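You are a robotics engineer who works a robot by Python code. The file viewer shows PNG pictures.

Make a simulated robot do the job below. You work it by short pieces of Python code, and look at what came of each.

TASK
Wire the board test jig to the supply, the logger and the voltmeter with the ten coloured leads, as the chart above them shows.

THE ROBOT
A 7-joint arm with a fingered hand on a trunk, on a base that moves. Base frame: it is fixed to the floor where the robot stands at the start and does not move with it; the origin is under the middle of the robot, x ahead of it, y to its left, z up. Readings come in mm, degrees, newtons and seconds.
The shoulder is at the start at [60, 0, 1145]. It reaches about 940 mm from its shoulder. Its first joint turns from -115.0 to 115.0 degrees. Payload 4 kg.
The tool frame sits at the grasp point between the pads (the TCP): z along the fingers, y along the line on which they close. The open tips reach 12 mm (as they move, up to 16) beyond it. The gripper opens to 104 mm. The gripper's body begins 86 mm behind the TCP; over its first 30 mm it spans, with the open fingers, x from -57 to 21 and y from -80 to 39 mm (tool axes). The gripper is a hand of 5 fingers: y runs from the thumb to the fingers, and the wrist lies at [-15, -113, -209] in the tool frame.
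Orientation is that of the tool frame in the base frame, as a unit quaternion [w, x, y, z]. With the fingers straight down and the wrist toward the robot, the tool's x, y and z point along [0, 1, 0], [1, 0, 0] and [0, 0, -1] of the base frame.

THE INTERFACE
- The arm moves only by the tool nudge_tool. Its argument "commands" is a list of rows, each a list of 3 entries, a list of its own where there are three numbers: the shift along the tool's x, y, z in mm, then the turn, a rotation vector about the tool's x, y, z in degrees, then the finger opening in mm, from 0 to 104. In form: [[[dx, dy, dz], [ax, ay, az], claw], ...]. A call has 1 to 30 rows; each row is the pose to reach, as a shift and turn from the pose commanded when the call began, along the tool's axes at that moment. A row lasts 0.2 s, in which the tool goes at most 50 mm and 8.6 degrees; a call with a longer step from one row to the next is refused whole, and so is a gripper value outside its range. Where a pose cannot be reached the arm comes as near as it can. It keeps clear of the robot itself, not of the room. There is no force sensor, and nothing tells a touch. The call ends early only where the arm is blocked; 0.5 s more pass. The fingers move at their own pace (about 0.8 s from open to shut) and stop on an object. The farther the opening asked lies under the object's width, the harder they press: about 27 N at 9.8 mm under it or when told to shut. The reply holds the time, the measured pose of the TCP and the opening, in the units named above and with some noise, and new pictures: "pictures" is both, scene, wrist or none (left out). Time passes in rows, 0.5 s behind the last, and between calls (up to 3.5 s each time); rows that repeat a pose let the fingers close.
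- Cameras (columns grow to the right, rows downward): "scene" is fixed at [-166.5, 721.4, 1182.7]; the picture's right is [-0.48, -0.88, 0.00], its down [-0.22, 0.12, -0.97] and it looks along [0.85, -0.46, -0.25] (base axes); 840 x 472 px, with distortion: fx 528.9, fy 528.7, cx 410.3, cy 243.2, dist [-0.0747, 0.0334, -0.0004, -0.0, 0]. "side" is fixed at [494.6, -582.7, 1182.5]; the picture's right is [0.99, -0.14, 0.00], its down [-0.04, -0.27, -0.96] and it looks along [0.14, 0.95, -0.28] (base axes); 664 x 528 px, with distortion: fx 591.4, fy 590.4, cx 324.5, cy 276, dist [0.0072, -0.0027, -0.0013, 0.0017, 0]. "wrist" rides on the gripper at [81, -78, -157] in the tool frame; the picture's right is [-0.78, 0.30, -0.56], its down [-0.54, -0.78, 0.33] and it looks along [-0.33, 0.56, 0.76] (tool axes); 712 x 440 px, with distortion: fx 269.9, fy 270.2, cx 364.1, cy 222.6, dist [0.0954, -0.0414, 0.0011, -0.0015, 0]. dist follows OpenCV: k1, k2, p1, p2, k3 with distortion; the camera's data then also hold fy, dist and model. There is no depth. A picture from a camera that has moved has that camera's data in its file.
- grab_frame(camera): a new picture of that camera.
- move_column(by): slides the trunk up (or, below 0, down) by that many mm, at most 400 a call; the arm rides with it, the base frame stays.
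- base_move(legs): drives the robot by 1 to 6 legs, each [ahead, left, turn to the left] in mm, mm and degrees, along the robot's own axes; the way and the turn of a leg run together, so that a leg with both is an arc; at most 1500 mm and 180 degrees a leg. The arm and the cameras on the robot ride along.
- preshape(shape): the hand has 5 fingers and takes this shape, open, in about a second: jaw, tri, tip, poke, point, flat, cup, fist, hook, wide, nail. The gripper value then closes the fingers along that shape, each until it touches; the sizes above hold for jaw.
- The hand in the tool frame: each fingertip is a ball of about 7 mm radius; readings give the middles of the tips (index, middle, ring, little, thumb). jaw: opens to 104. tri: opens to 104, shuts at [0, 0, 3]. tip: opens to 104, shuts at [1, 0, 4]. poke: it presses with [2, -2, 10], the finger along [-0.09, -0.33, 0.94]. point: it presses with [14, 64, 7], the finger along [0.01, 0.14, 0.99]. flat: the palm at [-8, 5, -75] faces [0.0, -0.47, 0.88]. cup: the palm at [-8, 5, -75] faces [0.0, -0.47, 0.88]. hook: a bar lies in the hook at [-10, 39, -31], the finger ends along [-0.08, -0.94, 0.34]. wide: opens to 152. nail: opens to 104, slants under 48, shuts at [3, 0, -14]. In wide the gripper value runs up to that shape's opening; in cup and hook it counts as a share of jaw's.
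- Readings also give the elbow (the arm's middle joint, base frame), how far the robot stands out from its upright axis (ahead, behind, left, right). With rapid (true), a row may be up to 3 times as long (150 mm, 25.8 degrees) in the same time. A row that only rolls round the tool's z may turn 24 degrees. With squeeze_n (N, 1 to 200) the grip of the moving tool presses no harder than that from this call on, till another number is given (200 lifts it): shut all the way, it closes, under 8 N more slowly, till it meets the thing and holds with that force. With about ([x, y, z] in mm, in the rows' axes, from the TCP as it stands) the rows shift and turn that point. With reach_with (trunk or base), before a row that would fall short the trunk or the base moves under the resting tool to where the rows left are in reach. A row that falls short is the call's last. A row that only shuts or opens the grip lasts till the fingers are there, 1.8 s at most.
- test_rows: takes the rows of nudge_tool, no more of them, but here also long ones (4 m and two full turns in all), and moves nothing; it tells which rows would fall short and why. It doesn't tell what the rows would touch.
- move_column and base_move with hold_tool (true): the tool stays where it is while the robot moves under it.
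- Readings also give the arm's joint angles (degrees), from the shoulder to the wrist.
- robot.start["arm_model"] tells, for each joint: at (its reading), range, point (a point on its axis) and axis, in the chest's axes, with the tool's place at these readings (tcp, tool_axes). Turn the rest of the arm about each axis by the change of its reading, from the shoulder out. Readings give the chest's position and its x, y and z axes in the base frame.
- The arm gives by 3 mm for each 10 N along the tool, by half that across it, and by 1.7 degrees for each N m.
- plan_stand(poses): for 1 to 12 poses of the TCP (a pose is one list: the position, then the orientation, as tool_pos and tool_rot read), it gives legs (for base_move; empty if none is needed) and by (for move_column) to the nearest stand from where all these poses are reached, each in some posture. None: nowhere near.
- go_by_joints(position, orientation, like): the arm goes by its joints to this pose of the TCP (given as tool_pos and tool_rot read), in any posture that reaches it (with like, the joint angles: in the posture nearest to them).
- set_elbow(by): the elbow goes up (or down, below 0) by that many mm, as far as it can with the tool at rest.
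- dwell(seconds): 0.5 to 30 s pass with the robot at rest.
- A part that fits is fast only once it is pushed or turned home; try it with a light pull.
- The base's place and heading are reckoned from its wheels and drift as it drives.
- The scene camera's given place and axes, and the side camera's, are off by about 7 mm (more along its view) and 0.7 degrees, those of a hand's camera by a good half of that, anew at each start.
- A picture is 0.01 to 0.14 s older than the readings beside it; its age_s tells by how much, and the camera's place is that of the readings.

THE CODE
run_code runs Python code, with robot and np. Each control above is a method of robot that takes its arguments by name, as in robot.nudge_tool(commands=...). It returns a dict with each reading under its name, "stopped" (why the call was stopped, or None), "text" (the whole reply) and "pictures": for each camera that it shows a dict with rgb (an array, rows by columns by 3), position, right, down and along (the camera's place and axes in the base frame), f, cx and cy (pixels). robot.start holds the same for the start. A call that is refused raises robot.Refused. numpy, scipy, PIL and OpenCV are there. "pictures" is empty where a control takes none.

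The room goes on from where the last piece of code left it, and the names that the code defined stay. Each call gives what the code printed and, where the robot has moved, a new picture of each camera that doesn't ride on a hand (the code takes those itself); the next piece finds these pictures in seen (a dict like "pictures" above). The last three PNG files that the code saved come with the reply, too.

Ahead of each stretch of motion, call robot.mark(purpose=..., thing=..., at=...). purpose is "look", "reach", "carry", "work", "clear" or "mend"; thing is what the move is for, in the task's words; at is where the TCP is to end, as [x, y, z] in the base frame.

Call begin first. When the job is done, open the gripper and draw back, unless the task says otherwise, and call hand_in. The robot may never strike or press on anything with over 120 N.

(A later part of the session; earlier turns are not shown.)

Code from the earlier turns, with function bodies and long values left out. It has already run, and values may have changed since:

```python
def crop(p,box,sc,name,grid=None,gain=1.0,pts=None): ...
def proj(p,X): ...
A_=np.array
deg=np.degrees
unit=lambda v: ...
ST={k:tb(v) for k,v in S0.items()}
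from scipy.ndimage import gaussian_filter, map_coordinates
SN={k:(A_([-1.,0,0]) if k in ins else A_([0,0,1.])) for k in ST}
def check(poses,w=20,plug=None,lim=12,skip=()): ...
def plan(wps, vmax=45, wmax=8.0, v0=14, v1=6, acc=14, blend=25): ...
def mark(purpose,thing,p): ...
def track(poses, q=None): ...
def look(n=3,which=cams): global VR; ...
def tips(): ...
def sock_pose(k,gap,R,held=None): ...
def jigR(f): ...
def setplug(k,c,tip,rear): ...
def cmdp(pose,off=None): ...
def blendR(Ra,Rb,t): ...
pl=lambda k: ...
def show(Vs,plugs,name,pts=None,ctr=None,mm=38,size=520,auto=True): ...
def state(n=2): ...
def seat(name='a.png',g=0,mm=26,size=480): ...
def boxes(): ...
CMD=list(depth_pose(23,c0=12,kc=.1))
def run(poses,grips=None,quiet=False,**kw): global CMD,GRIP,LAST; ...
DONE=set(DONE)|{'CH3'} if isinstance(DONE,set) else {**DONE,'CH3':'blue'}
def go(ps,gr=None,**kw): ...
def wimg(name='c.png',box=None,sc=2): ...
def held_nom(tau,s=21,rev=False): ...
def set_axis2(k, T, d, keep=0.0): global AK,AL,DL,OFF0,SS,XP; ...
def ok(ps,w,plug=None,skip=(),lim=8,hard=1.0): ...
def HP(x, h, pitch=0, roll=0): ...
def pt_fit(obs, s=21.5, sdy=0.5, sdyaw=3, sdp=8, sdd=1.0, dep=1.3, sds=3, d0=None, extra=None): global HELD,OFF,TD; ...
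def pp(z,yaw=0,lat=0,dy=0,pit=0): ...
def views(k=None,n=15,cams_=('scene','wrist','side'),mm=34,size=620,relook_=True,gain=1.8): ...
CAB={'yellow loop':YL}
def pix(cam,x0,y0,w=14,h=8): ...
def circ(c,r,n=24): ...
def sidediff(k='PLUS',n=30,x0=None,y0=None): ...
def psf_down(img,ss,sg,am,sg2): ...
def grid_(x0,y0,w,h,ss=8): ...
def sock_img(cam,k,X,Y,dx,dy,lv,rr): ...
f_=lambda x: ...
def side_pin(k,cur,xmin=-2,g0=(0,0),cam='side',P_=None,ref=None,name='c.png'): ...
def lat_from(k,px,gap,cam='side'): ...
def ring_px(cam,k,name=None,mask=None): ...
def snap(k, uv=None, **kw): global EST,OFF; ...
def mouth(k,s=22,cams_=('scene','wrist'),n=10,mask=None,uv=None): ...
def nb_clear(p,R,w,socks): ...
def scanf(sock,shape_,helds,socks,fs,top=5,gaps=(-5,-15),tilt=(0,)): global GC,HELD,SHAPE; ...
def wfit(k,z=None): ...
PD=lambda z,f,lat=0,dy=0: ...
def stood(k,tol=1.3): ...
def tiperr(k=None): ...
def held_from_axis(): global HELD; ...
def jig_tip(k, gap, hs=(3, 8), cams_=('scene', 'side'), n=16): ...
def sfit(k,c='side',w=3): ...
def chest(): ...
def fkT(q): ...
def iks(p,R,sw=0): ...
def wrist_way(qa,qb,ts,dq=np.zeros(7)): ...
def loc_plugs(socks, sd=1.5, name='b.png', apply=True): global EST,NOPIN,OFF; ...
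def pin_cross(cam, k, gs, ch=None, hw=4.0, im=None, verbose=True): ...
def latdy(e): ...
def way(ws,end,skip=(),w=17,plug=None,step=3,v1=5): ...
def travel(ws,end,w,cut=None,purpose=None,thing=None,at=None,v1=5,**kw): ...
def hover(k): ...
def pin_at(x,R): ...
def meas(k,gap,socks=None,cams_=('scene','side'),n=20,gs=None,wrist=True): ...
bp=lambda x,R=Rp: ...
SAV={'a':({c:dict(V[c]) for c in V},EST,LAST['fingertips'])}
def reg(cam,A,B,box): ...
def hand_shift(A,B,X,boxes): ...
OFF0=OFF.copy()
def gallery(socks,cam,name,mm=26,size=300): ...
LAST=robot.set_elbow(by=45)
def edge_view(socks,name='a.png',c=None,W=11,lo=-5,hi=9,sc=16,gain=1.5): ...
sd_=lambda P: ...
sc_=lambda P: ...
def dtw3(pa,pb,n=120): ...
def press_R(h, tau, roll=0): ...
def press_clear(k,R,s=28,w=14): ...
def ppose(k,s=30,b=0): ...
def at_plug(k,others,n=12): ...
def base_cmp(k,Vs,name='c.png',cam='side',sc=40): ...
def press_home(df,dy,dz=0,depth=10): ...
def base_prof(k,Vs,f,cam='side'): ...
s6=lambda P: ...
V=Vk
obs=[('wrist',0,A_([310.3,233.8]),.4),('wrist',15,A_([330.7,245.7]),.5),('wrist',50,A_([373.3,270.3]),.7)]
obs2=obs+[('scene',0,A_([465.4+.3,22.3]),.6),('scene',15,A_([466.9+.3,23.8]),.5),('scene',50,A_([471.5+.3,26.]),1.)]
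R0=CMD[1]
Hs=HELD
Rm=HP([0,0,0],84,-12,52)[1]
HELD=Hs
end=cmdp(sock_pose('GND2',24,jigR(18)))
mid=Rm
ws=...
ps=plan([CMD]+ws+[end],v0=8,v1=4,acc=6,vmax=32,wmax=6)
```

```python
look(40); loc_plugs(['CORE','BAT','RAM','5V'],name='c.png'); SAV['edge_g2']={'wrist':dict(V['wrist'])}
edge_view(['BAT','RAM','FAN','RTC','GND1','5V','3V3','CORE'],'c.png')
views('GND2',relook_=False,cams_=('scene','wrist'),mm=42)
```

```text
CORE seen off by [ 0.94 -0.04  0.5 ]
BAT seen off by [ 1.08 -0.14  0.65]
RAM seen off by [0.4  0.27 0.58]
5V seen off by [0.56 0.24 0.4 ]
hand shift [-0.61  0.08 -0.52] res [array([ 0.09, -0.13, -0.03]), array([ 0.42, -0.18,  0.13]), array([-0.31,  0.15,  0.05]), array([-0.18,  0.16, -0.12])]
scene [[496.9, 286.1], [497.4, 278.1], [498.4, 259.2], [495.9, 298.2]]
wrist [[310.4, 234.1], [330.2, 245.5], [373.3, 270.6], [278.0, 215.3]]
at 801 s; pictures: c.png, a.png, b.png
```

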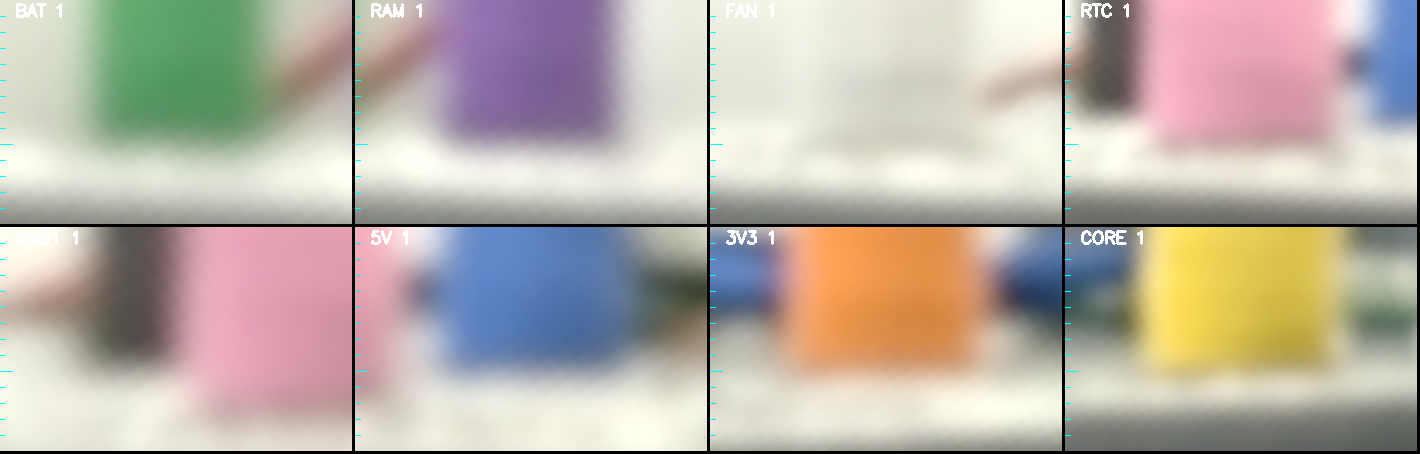

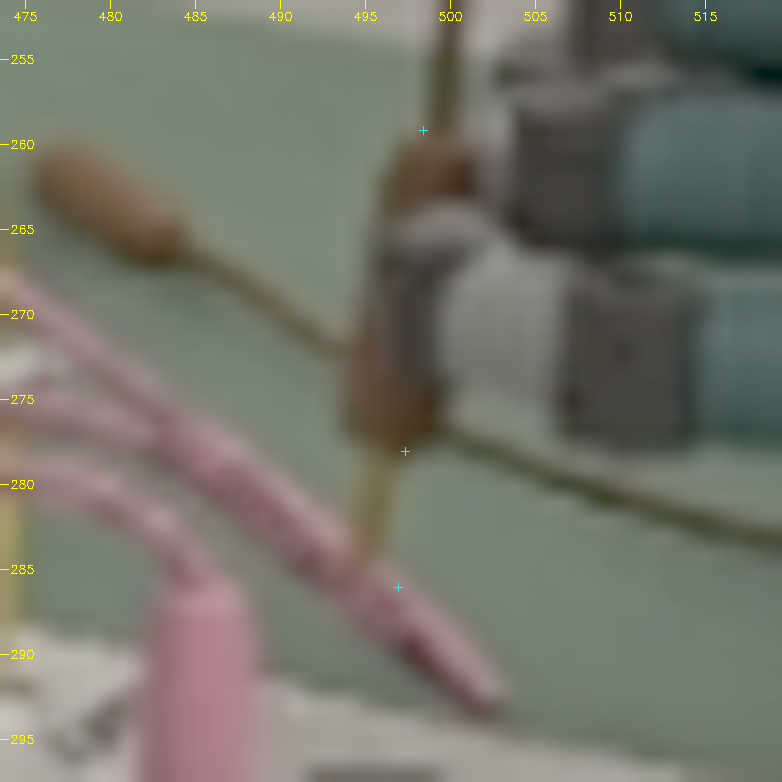

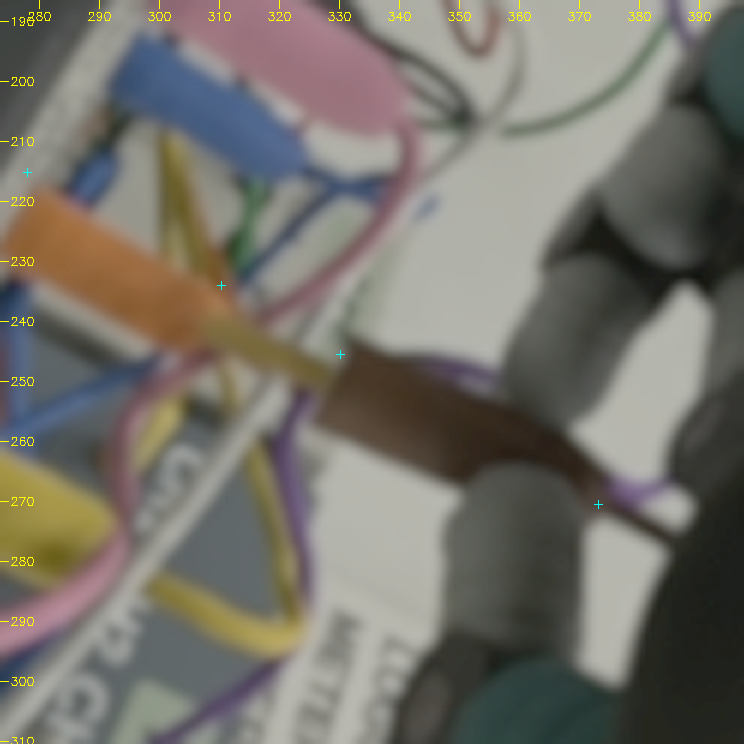

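```python
pix('scene',491,276,9,11)
obs=[('wrist',0,A_([306.8,241.0]),.5),('wrist',15,A_([328.3,250.3]),.5),('wrist',50,A_([373.8,269.8]),.8),('scene',0,A_([494.7,285.2]),.4),('scene',15,A_([496.1,276.9]),.4),('scene',50,A_([499.4,259.2]),.4)]
T,d=pt_fit(obs,s=24,sdy=1.,sdyaw=6,sdp=20,sdd=3,dep=4,d0=EST[1]@held_nom(12,24)[1]); print(HELD,deg(np.arcsin(HELD[1][1:])),T-ST['GND2'],d)
show({c:V[c] for c in ('scene','wrist')},[(T,d)],'a.png',tips(),mm=36,size=640)
```

```text
[491 492 493 494 495 496 497 498 499]
276 [ 2  4 11 18 24 24 22 19 17] [69 70 60 36 29 25 21 17 18]
277 [ 2  4  8 15 23 24 23 18 16] [71 71 64 43 30 24 20 17 19]
278 [ 4  4  6 14 23 26 22 16 11] [70 71 71 64 48 34 24 32 39]
279 [10  6  7 14 24 29 21 11  7] [70 71 71 71 59 48 48 62 65]
280 [18 12 10 17 28 29 19  9  3] [82 72 71 70 57 51 65 71 69]
281 [26 21 18 22 30 29 18  7  3] [106  84  74  68  54  50  68  71  69]
282 [31 29 28 30 33 29 16  6  3] [ 81 100  92  68  51  52  70  71  69]
283 [29 32 33 36 36 27 14  6  3] [ 65  83 100  78  53  56  70  70  70]
284 [24 29 33 37 36 27 15  7  3] [53 53 73 70 55 62 68 69 69]
285 [18 23 29 33 33 28 19 11  6] [43 43 58 56 63 79 77 69 67]
286 [11 17 24 28 31 29 25 17 11] [61 51 50 55 64 73 87 76 69]
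x [ 5.69  0.79 23.07  1.49 -2.4 ] sd [0.46 0.39 0.2  1.01 0.81] res [ 0.04  0.07 -0.71 -0.35  1.02  0.8   0.15 -0.76  0.05  0.95 -0.14 -0.07] tip sd [0.46 0.49 0.21]
(array([38.71, -2.1 , -0.06]), array([ 0.97, -0.04,  0.23])) [-2.4  13.48] [ 4.86 -2.4  23.68] [ 0.14 -0.02 -0.99]
at 801 s; pictures: a.png
```

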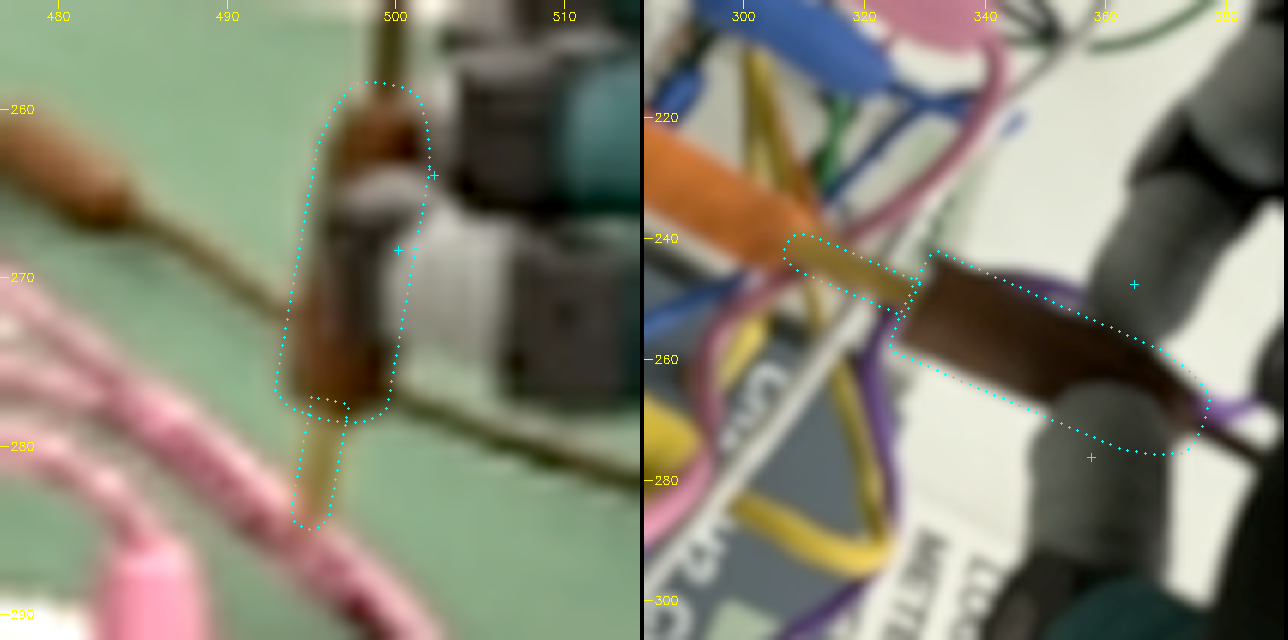

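```python
set_axis2('GND2',T,d); held_from_axis(); L=DY=0
ps=plan([CMD,pp(-14),pp(-3)],vmax=10,v0=5,v1=2.5,acc=3,wmax=3,blend=3); print(len(ps),check(ps,9,None,16),check([pp(21)],9,None,20))
run(ps,0,squeeze_n=9); x=meas('GND2',3,socks=['CORE','BAT','RAM','5V'],cams_=('scene',),n=30); print(V['wrist']['position'])
```

```text
s 23.2 turn [1.2  7.88 0.  ] DL [-0.  0. -0.] {('RTC', 'index'): (10.8, 0)}
6 {('RTC', 'index'): (12.7, 5)} {('jig', 'thumb'): (10.0, 0), ('RTC', 'index'): (11.1, 0), ('jig', 'index'): (11.4, 0), ('RTC', 'mid'): (14.0, 0), ('pink', 'mid'): (18.9, 0), ('pink', 'index'): (19.5, 0)}
at [570.12 -98.81 887.3 ] err [-0.04  0.14 -0.11] grip 5.9 q [  42.   65.   -7.  110. -102.  -88.  -76.]
loc: none
CORE seen off by [0.77 0.37 0.42]
BAT seen off by [ 0.83 -0.05  0.45]
RAM seen off by [ 0.47  0.28 -0.37]
5V seen off by [0.6  0.21 0.45]
hand shift [-0.72 -0.32 -0.24] res [array([-0.02,  0.  ,  0.17]), array([ 0.23, -0.11,  0.22]), array([-0.16,  0.12, -0.6 ]), array([-0.02,  0.  ,  0.21])]
scene across [ 0.9   0.43 -0.  ] at [np.float64(5.5), np.float64(7.0), np.float64(9.0), np.float64(11.0), np.float64(13.0)] [1.01 0.95 0.82 0.77 0.77]
wrist across [-0.68  0.73  0.  ] at [np.float64(5.5), np.float64(7.0), np.float64(9.0), np.float64(11.0), np.float64(13.0)] [-0.78 -1.71 -1.97 -2.   -3.89]
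offset [ 1.38 -0.74  0.  ] res [ 0. -0.] lat,dy [ 1.08 -1.13]
[ 427.96 -226.74  845.78]
at 802 s; pictures: scene, side, b.png, a.png
```

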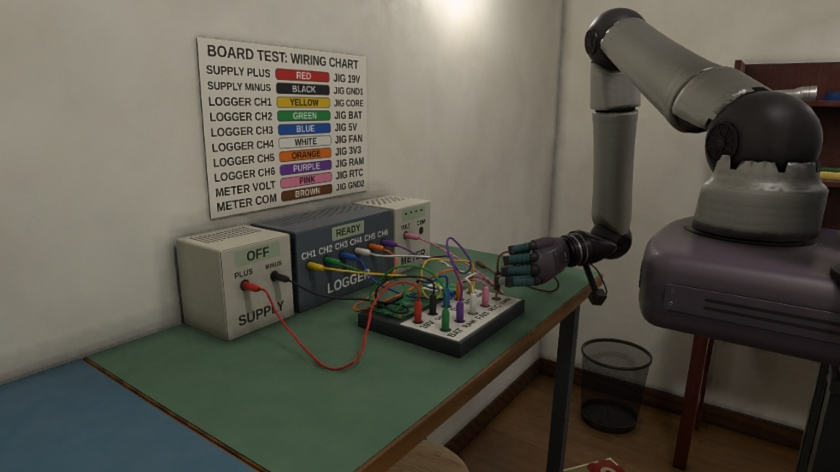

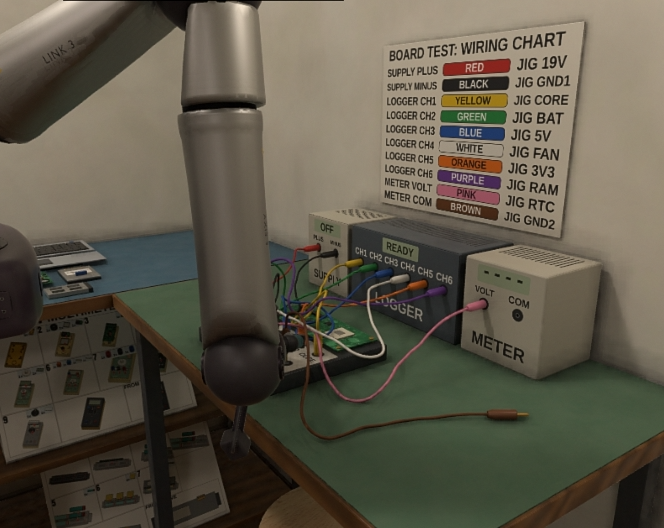

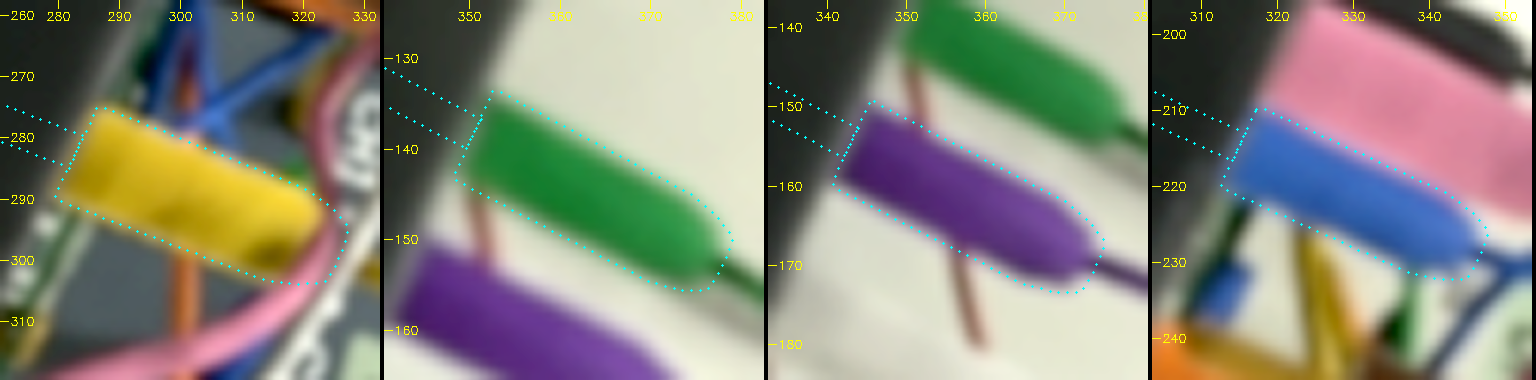

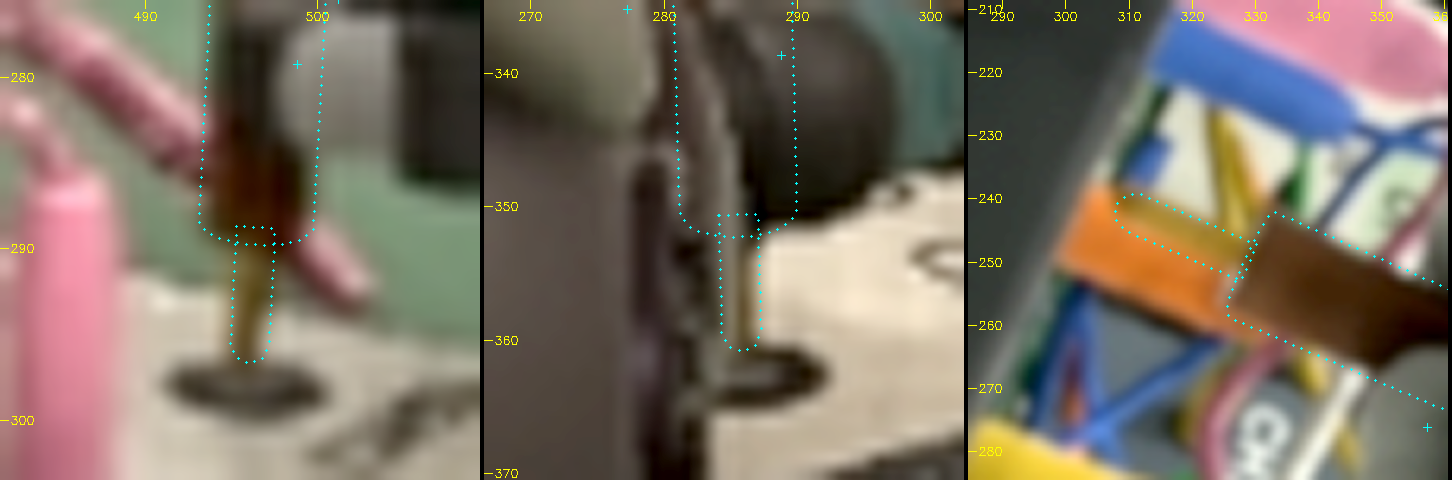

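```python
look(50); loc_plugs(['CORE','BAT','RAM','5V'],name='c.png')
pix('side',281,353,12,12); print(proj(V['side'],A_([ST['GND2']+[0,0,g] for g in (0,5,10,15)])).round(2))
print(proj(V['scene'],A_([ST['GND2']+[0,0,g] for g in (0,5,10,15)])).round(2)); pix('scene',492,291,9,6)
pin_cross('scene','GND2',A_([5,6,7,8]),ch=lambda im:-im.mean(2),hw=3)
pin_cross('wrist','GND2',A_([19.5,21,23,26,29]),ch=lambda im:-np.minimum(im.max(2),70),hw=7)
crop(np.clip(V['wrist']['rgb'],0,255).astype('uint8'),(295,225,365,275),14,'a.png',grid=5,gain=1.5,pts=proj(V['wrist'],A_([ST['GND2']+[0,0,g] for g in (3,8,13,18,25,32)])))
edge_view(['BAT','RAM','FAN','RTC','GND1','5V','3V3','CORE'],'c.png')
```

```text
CORE seen off by [0.75 0.35 0.43]
BAT seen off by [ 0.82 -0.05  0.43]
RAM seen off by [ 0.47  0.28 -0.36]
5V seen off by [0.6  0.21 0.48]
hand shift [-0.71 -0.31 -0.25] res [array([-0.02,  0.  ,  0.17]), array([ 0.22, -0.11,  0.2 ]), array([-0.15,  0.12, -0.6 ]), array([-0.02, -0.  ,  0.24])]
    [281 282 283 284 285 286 287 288 289 290 291 292]
353 [ 7  8  8 10 12 15 17 21 22 23 24 24] [ 13  10  18  40  56  30  46 109 118 117 119 118]
354 [ 6  7  7 10 14 18 22 24 26 26 27 27] [ 14  11  22  40  56  39  80 118 119 118 118 118]
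355 [ 6  6  7 11 16 22 25 26 27 27 27 28] [ 25  17  15  38  55  43  84 120 120 119 118 118]
356 [ 7  7  7 10 16 23 27 27 27 27 27 28] [ 31  22  17  35  55  43  83 117 115 114 117 118]
357 [ 7  7  8 11 17 24 27 27 26 27 27 28] [ 31  21  18  32  55  38  79 108 107 106 114 119]
358 [ 8  8  8 11 17 23 26 26 26 26 26 27] [ 27  30  26  30  56  36  75 103 100  98 104 110]
359 [ 7  8  8 11 17 23 25 24 24 23 25 27] [ 27  37  30  32  53  37  75 104  99  93  99 100]
360 [ 7  7  9 12 16 20 20 19 19 20 22 24] [ 17  20  36  44  52  33  54  80  83  83 100 102]
361 [ 7  7 10 11 14 15 15 13 13 14 17 21] [22 18 38 49 44 29 23 25 24 29 62 86]
362 [ 6  8  9 10 11 12 10 10  9 10 13 17] [24 17 38 52 39 35 34 33 21 15 22 50]
363 [ 6  8 10 10 10  9  8  9  8  9 13 17] [23 17 34 52 43 41 40 35 20 16 18 42]
364 [ 8  9 10 11 10 10  9  9 11 12 16 20] [25 35 36 32 20 16 18 18 18 24 40 75]
[[285.91 362.76]
 [285.82 359.4 ]
 [285.73 356.03]
 [285.64 352.65]]
[[495.93 298.24]
 [496.07 295.62]
 [496.21 292.99]
 [496.35 290.36]]
    [492 493 494 495 496 497 498 499 500]
291 [ 5  6 12 21 26 23 18 18 23] [57 59 59 53 42 32 32 30 54]
292 [ 9  9 15 23 27 22 14 13 17] [64 58 61 51 38 35 45 37 34]
293 [14 14 19 25 27 20 13 10 13] [104 100  95  63  35  37  51  48  42]
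294 [17 17 20 26 27 21 14 11 12] [100 100  99  64  36  59  83  70  64]
295 [17 17 20 25 25 20 14 12 13] [97 98 94 58 38 76 98 95 95]
296 [15 14 18 21 20 16 13 13 13] [95 95 87 52 37 75 90 90 93]
scene across [ 0.9   0.43 -0.  ] at [np.int64(5), np.int64(6), np.int64(7), np.int64(8)] [0.63 0.6  0.48 0.36]
wrist across [-0.68  0.73  0.  ] at [np.float64(19.5), np.float64(21.0), np.float64(23.0), np.float64(26.0), np.float64(29.0)] [2.82 1.07 1.62 0.84 0.4 ]
at 802 s; pictures: a.png, c.png
```

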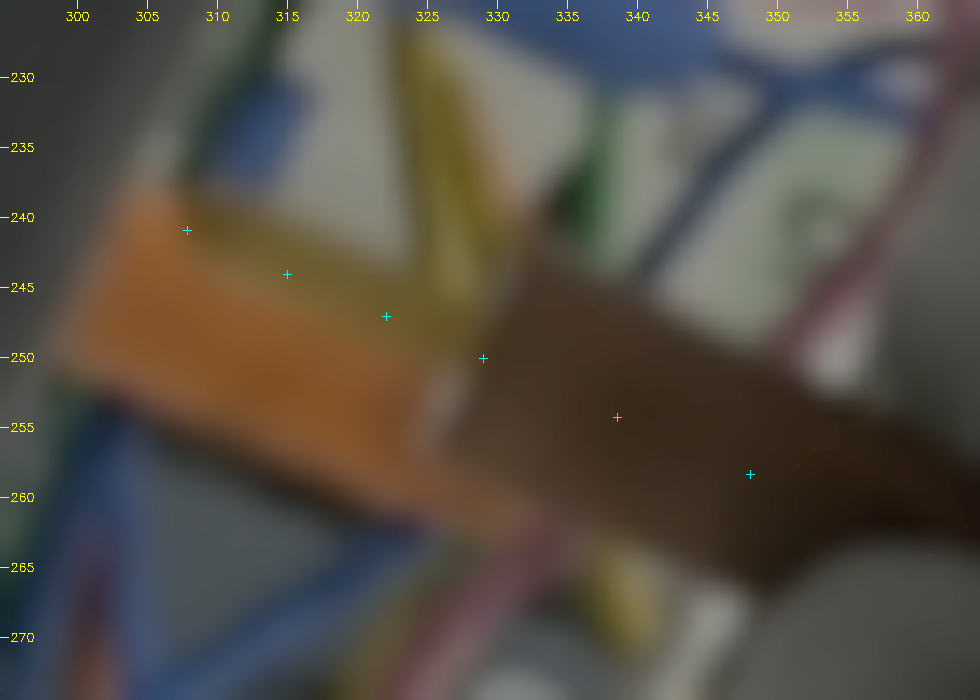

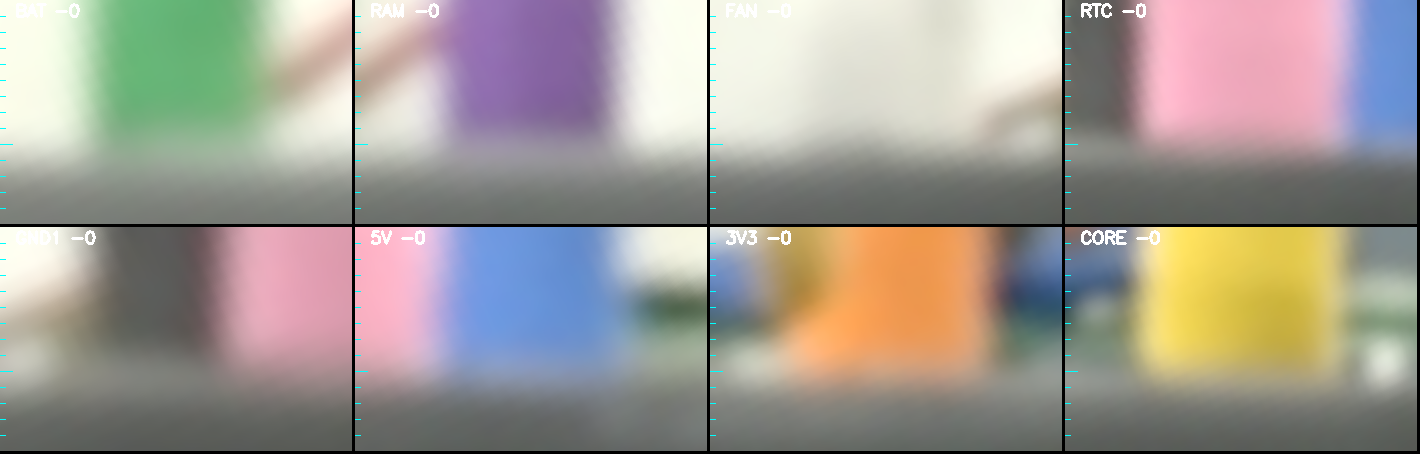

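```python
L,DY=-latdy(A_([.15,.6,0])); print(L,DY)
mark('work','brown lead into jig GND2',pp(15,0,L,DY)[0])
run([pp(-1.2,0,L,DY),pp(.6,0,L,DY),pp(2.6,0,L,DY),pp(5.5,0,L,DY)],0,squeeze_n=9); state(12); seat(g=9.5)
```

```text
-0.33261639367719287 -0.5246907830275608
at [569.98 -98.18 879.7 ] err [-0.03  1.37  0.79] grip 5.9 q [  42.   66.   -7.  110. -102.  -88.  -77.]
loc: none
  give 1.3 (lat 1.4, y 0.4) tips over panel [32.74 34.45] past axis [-3.89 -4.97] y [ 11.27 -10.72]
at 804 s; pictures: scene, side, a.png
```

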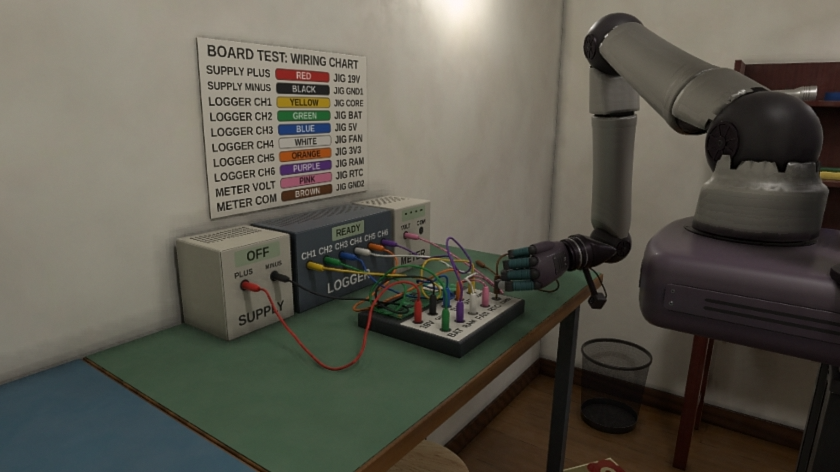

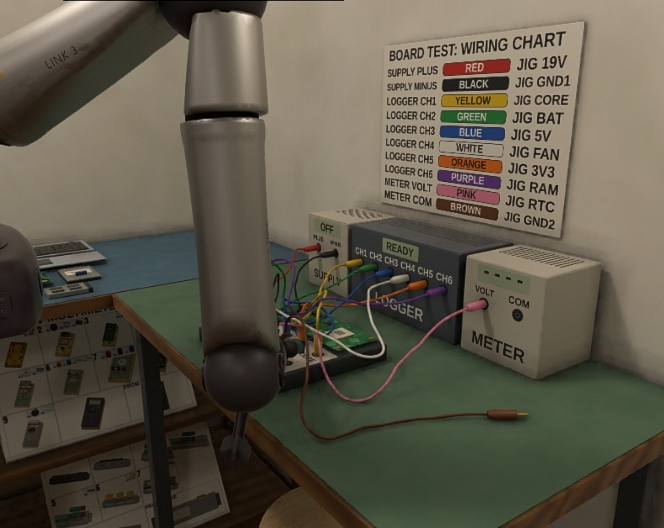

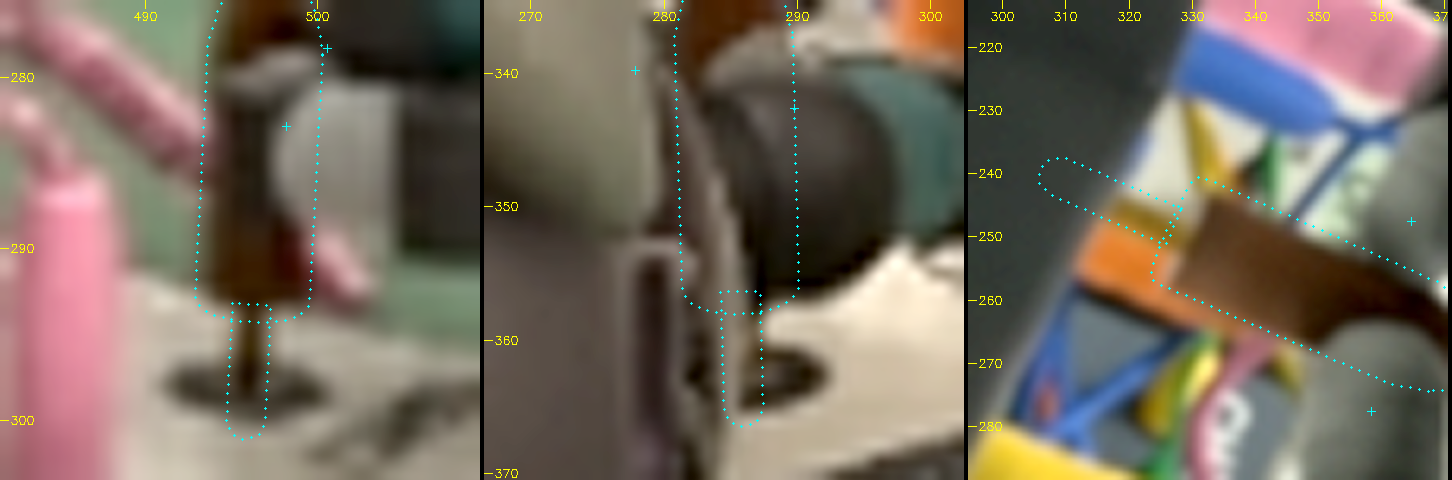

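```python
run([pp(8.5,0,L,DY),pp(11.5,.4,L+.3,DY)],0,squeeze_n=13,quiet=True)
run([pp(15,1.,L+.7,DY),pp(18.5,1.6,L+1.0,DY),pp(21.5,2,L+1.2,DY)],0,squeeze_n=24); state(15); seat(g=0); print(V['wrist']['position'])
```

```text
at [570.85 -99.6  868.4 ] err [-0.3  -0.45  5.49] grip 5.1 q [  43.   69.   -6.  107. -102.  -89.  -76.]
loc: none
  give 5.0 (lat 0.9, y 0.3) tips over panel [21.2  22.21] past axis [-1.29 -5.24] y [10.8  -9.77]
[ 429.14 -225.42  823.89]
at 806 s; pictures: scene, side, a.png
```

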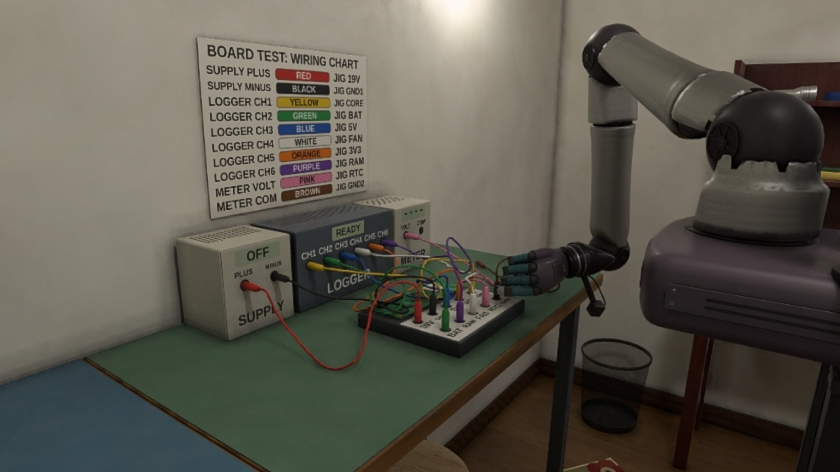

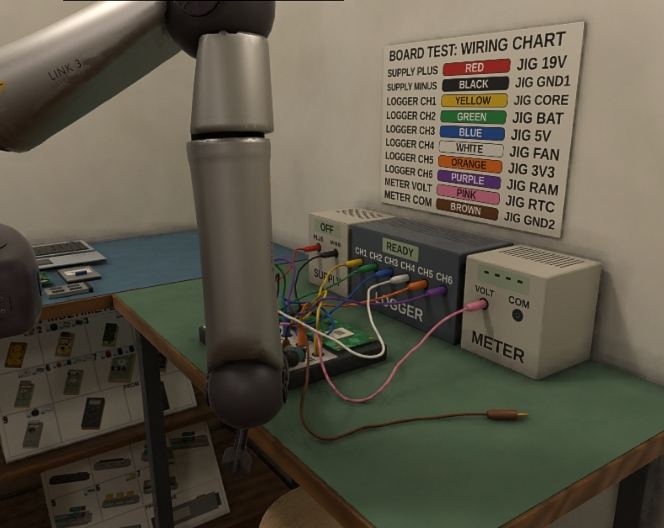

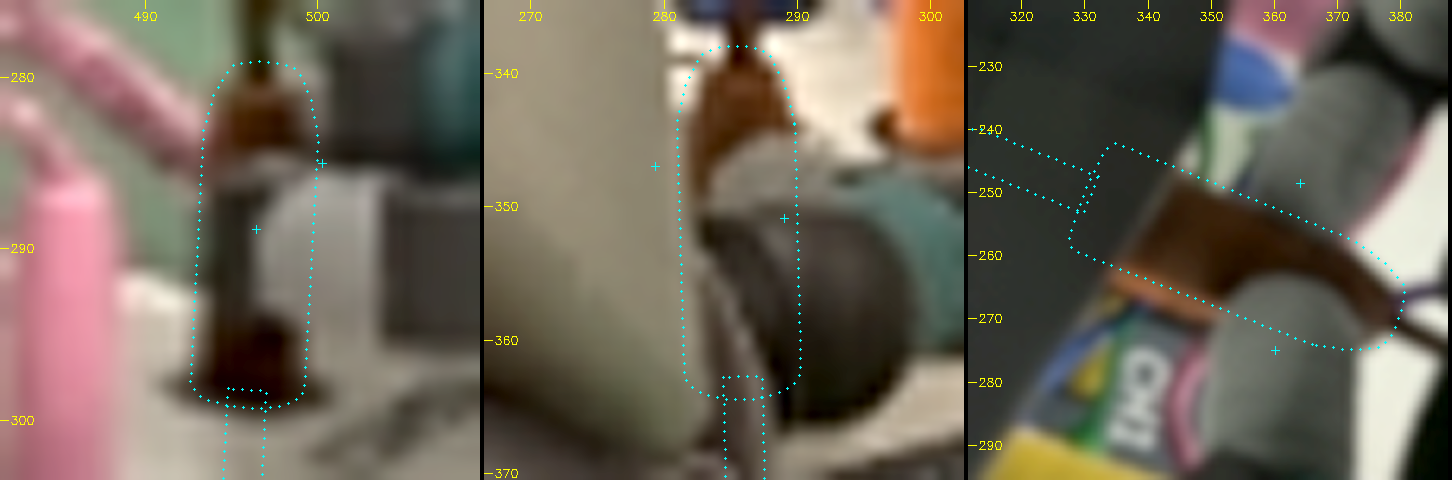

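```python
look(25); VA={c:dict(V[c]) for c in V}
run([pp(23.2,2.2,L+1.2,DY)],0,squeeze_n=27); state(25); VB={c:dict(V[c]) for c in V}; print(reg('side',VA,VB,(283,336,289,342)))
run([pp(18.5,1.4,L+1.1,DY),pp(13.4,.4,L+.9,DY)],0,squeeze_n=22); state(25); print(reg('side',VB,V,(283,336,289,341))); seat(g=0)
```

```text
at [570.67 -99.96 865.8 ] err [-0.47 -0.81  4.59] grip 5.1 q [  43.   69.   -6.  107. -102.  -89.  -76.]
loc: none
  give 5.3 (lat 1.3, y -0.0) tips over panel [19.88 20.77] past axis [-0.9  -4.84] y [ 10.44 -10.14]
[-0.06  0.  ]
at [571.02 -99.24 869.1 ] err [ 0.16  0.02 -1.91] grip 4.9 q [  42.   68.   -7.  108. -102.  -88.  -77.]
loc: none
  give -1.8 (lat 1.8, y -0.6) tips over panel [21.65 22.68] past axis [-0.7  -4.24] y [  9.31 -10.9 ]
[0.4  0.09]
at 807 s; pictures: scene, side, a.png
```

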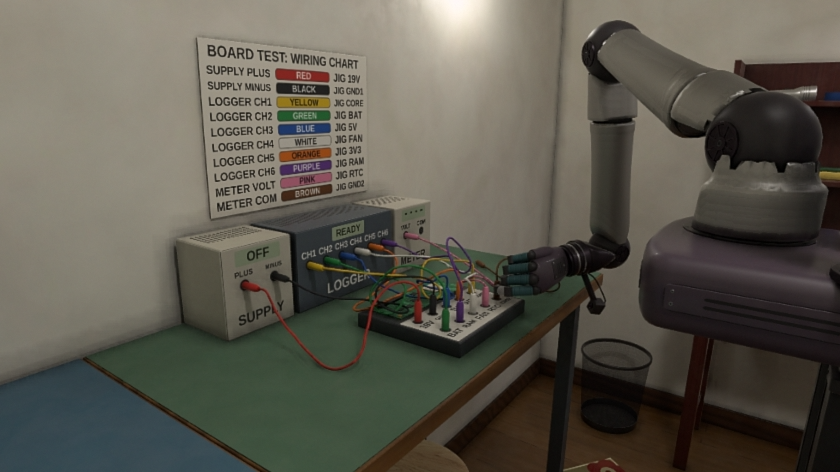

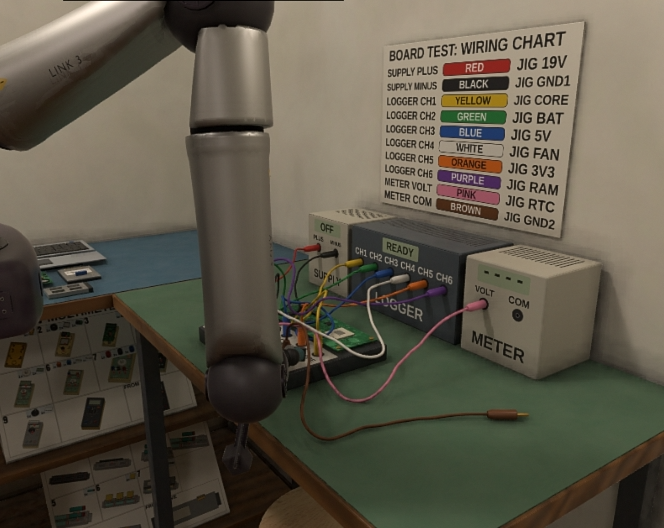

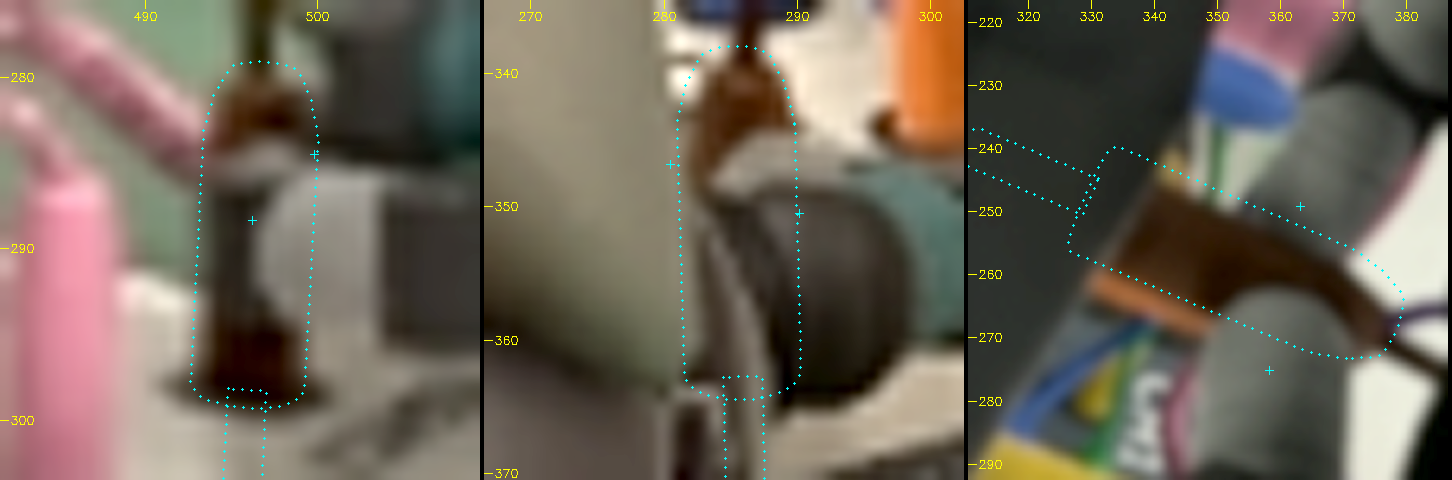

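```python
DONE['GND2']='brown'; dz=846.9-V['wrist']['position'][2]-.4; print(dz)
R0=pp(15,0,L,DY)[1]; pe=EST[0]-OFF0; tgt=pe-R0[:,2]*10; tgt[2]=pe[2]+dz
mark('clear','brown lead at jig GND2',tgt)
run([pp(16,.3,L+.5,DY)],17,quiet=True)
run(plan([CMD,(tgt,R0)],vmax=10,v0=6,v1=4,acc=4),17); look(40); loc_plugs(['CORE','BAT','RAM','5V'],name='c.png'); print(V['wrist']['position'])
edge_view(['GND2','RTC','3V3','CORE'],'c.png',hi=38,sc=14)
setplug('brown2','side',(528.5,413.5),(487,413.5)); sfit('brown2'); sfit('brown2'); show({c:V[c] for c in ('side','scene')},[pl('brown2')],'a.png',mm=45,size=500)
```

```text
19.136237341886705
at [ 562.43 -103.4   888.4 ] err [-1.15 -1.08  0.01] grip 17.5 q [  43.   65.   -8.  110. -103.  -89.  -77.]
CORE seen off by [0.47 0.63 0.23]
BAT seen off by [ 0.18  0.32 -0.26]
RAM seen off by [ 0.02  0.56 -0.44]
5V seen off by [0.69 0.26 0.29]
hand shift [-0.03 -0.09  0.07] res [array([-0.13,  0.16,  0.25]), array([ 0.04, -0.01, -0.19]), array([-0.19,  0.13, -0.39]), array([ 0.27, -0.27,  0.33])]
[ 421.67 -229.87  845.91]
brown2 [ 744.9  -358.59  826.61] len 49.6 head -35.1
brown2 -> [ 743.39 -359.01  826.61] -36.43341551827099
brown2 -> [ 743.39 -359.02  826.61] -36.45113520630738
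at 810 s; pictures: scene, side, c.png, a.png
```

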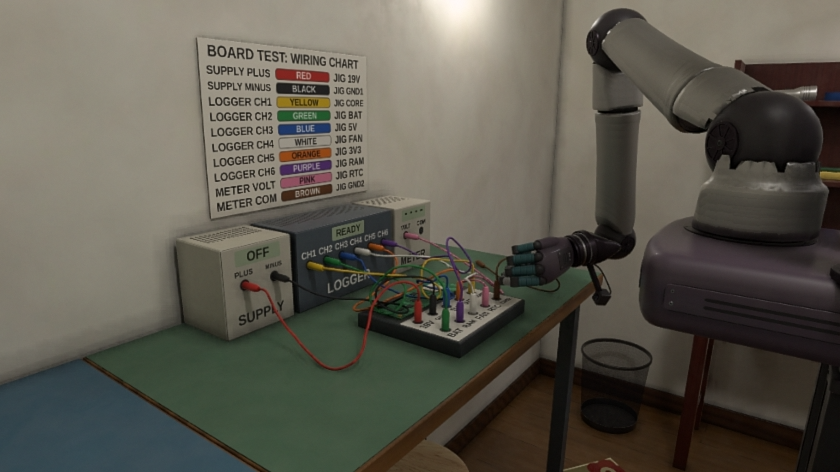

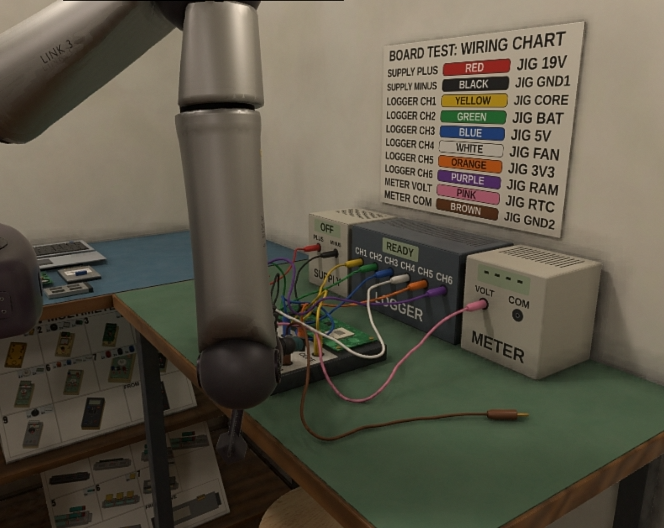

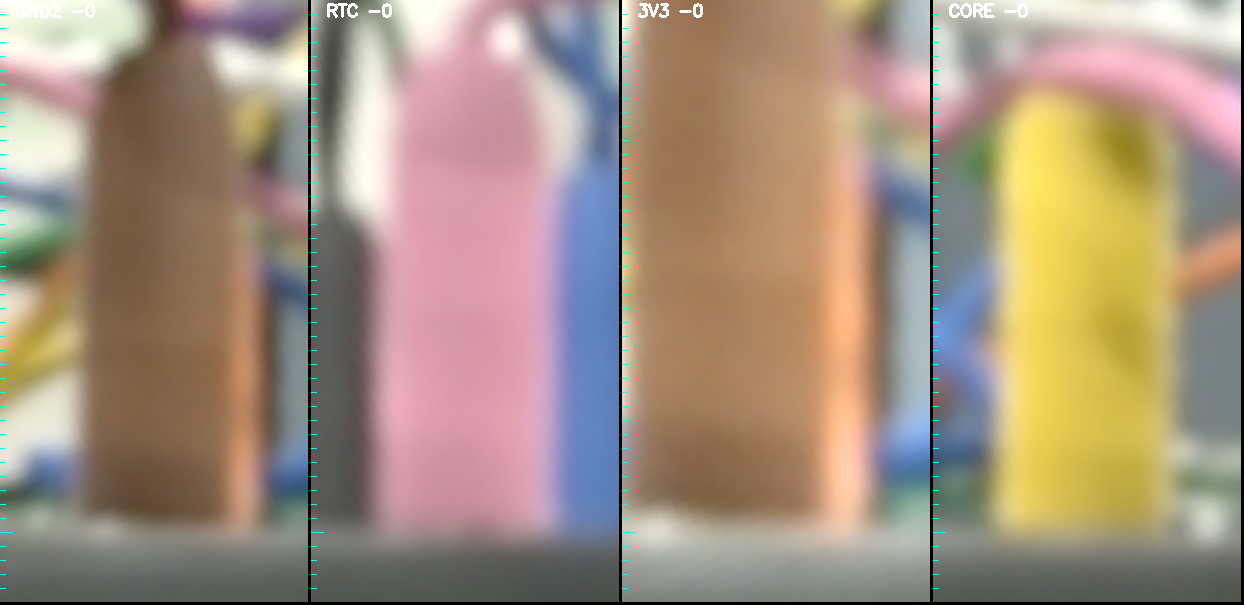

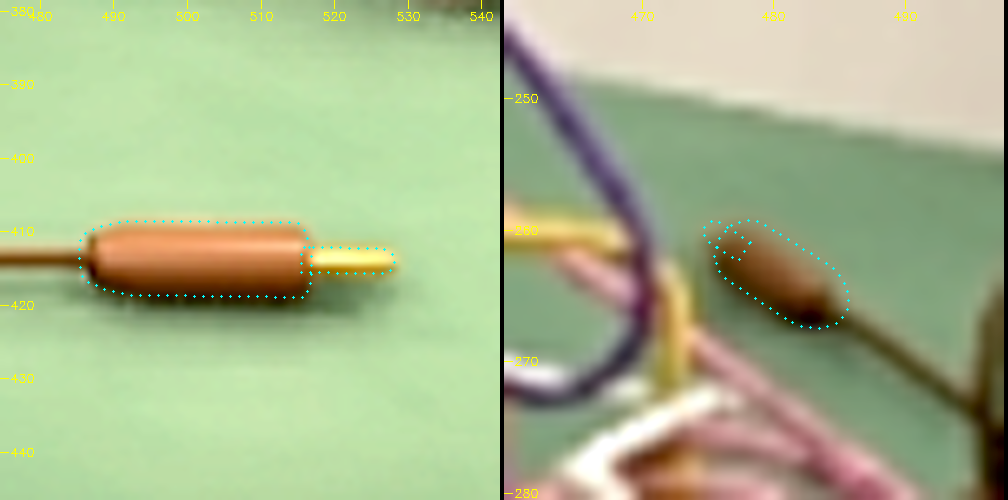

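```python
look(80); loc_plugs(['CORE','BAT','RAM','5V'],name='c.png')
edge_view(['GND2','RTC','CORE'],'a.png',lo=-4,hi=7,sc=24,W=11,gain=1.2)
def foot(k,c=None,offs=(-9,-4.5,-3,0,3,4.5,9)):
    c=c or V['wrist']; n=SN[k]; r_=unit(ST[k]-c['position']); e=unit(np.cross(r_,n)); ys=np.arange(3,-2.1,-.5)
    print(k,'   z',ys)
    for o in offs:
        uv=proj(c,ST[k]+e*o+np.outer(ys,n)); print('%5.1f'%o,*[map_coordinates(c['rgb'][...,ch].astype(float),[uv[:,1],uv[:,0]],order=1).round().astype(int) for ch in (0,2)])
foot('GND2'); foot('RTC')
uv=proj(V['wrist'],ST['GND2'])[0]; crop(np.clip(V['wrist']['rgb'],0,255).astype('uint8'),(int(uv[0])-18,int(uv[1])-20,int(uv[0])+22,int(uv[1])+20),20,'b.png',grid=5,gain=1.5)
```

```text
CORE seen off by [0.46 0.61 0.24]
BAT seen off by [ 0.18  0.32 -0.26]
RAM seen off by [ 0.02  0.55 -0.45]
5V seen off by [0.69 0.25 0.28]
hand shift [-0.03 -0.09  0.08] res [array([-0.13,  0.15,  0.27]), array([ 0.04, -0.01, -0.2 ]), array([-0.19,  0.13, -0.39]), array([ 0.27, -0.27,  0.32])]
GND2    z [ 3.   2.5  2.   1.5  1.   0.5  0.  -0.5 -1.  -1.5 -2. ]
 -9.0 [20 22 30 42 49 52 49 44 38 35 32] [26 25 31 41 47 49 46 41 37 33 31]
 -4.5 [34 33 33 37 43 52 54 51 44 38 34] [22 21 21 26 34 45 48 47 42 37 34]
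 -3.0 [29 28 28 34 43 53 55 52 45 39 35] [13 13 15 22 32 45 49 48 42 38 35]
  0.0 [29 28 26 27 30 36 41 43 41 38 34] [12 11 11 13 17 26 33 38 38 36 34]
  3.0 [34 33 32 33 36 41 44 44 40 36 33] [15 14 14 15 19 27 34 37 36 34 32]
  4.5 [44 43 42 42 45 50 51 49 42 37 33] [19 19 19 20 24 31 37 39 37 34 31]
  9.0 [15 17 20 24 29 36 41 45 42 37 32] [33 30 28 28 31 36 41 44 41 36 32]
RTC    z [ 3.   2.5  2.   1.5  1.   0.5  0.  -0.5 -1.  -1.5 -2. ]
 -9.0 [24 24 24 24 28 34 39 41 40 36 32] [23 23 23 23 27 32 37 40 39 35 31]
 -4.5 [94 92 89 85 79 72 66 57 48 39 33] [68 67 66 63 60 57 54 48 42 36 31]
 -3.0 [92 90 87 83 77 70 62 54 45 38 32] [65 64 62 60 57 54 50 45 39 34 30]
  0.0 [89 88 85 81 75 67 58 49 41 34 30] [62 61 60 58 54 50 45 40 35 30 27]
  3.0 [98 96 93 89 83 75 65 53 42 34 28] [67 67 65 63 60 56 50 43 36 30 26]
  4.5 [99 98 96 93 87 78 67 54 42 34 28] [76 76 75 73 68 63 55 46 37 31 27]
  9.0 [29 29 30 31 33 34 34 33 31 28 26] [81 80 79 76 72 66 58 49 40 33 28]
at 810 s; pictures: c.png, b.png
```

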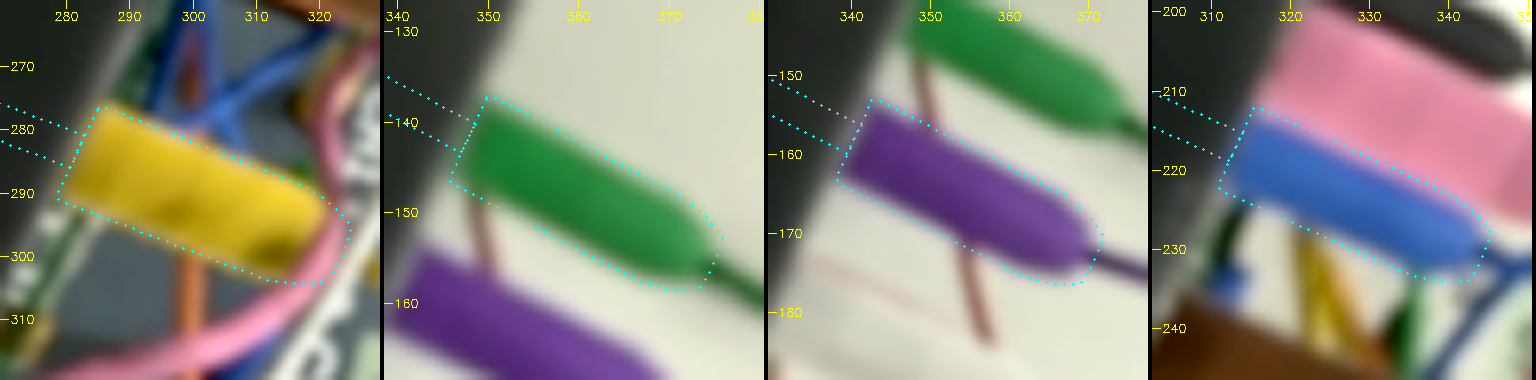

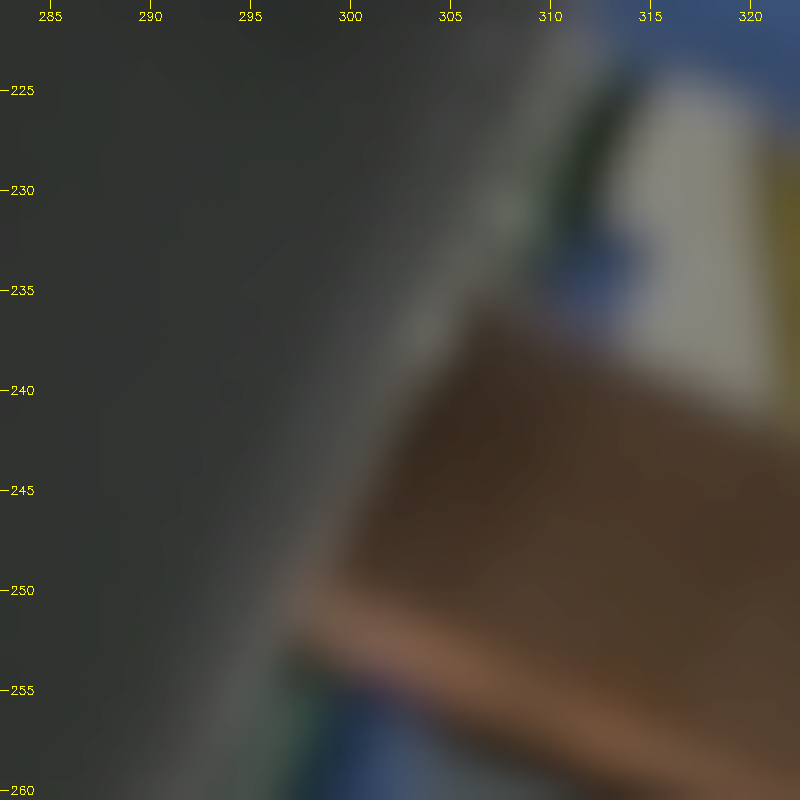

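```python
VA={c:dict(V[c]) for c in V}
mark('work','press the brown plug home in jig GND2',pp(18,0,L+4,DY)[0])
L2=L+4.2; DY2=DY-.3
run([pp(2,0,L2-6,DY2),pp(7,0,L2-2,DY2),pp(10.5,0,L2,DY2)],17); state(10); seat(g=0)
```

```text
at [573.12 -99.27 873.7 ] err [-0.96 -0.76 -0.21] grip 17.5 q [  42.   67.   -7.  108. -101.  -88.  -77.]
loc: none
  give 0.0 (lat 0.9, y 0.1) tips over panel [27.56 27.1 ] past axis [ 0.06 -1.21] y [ 16.99 -15.81]
at 811 s; pictures: scene, side, a.png
```

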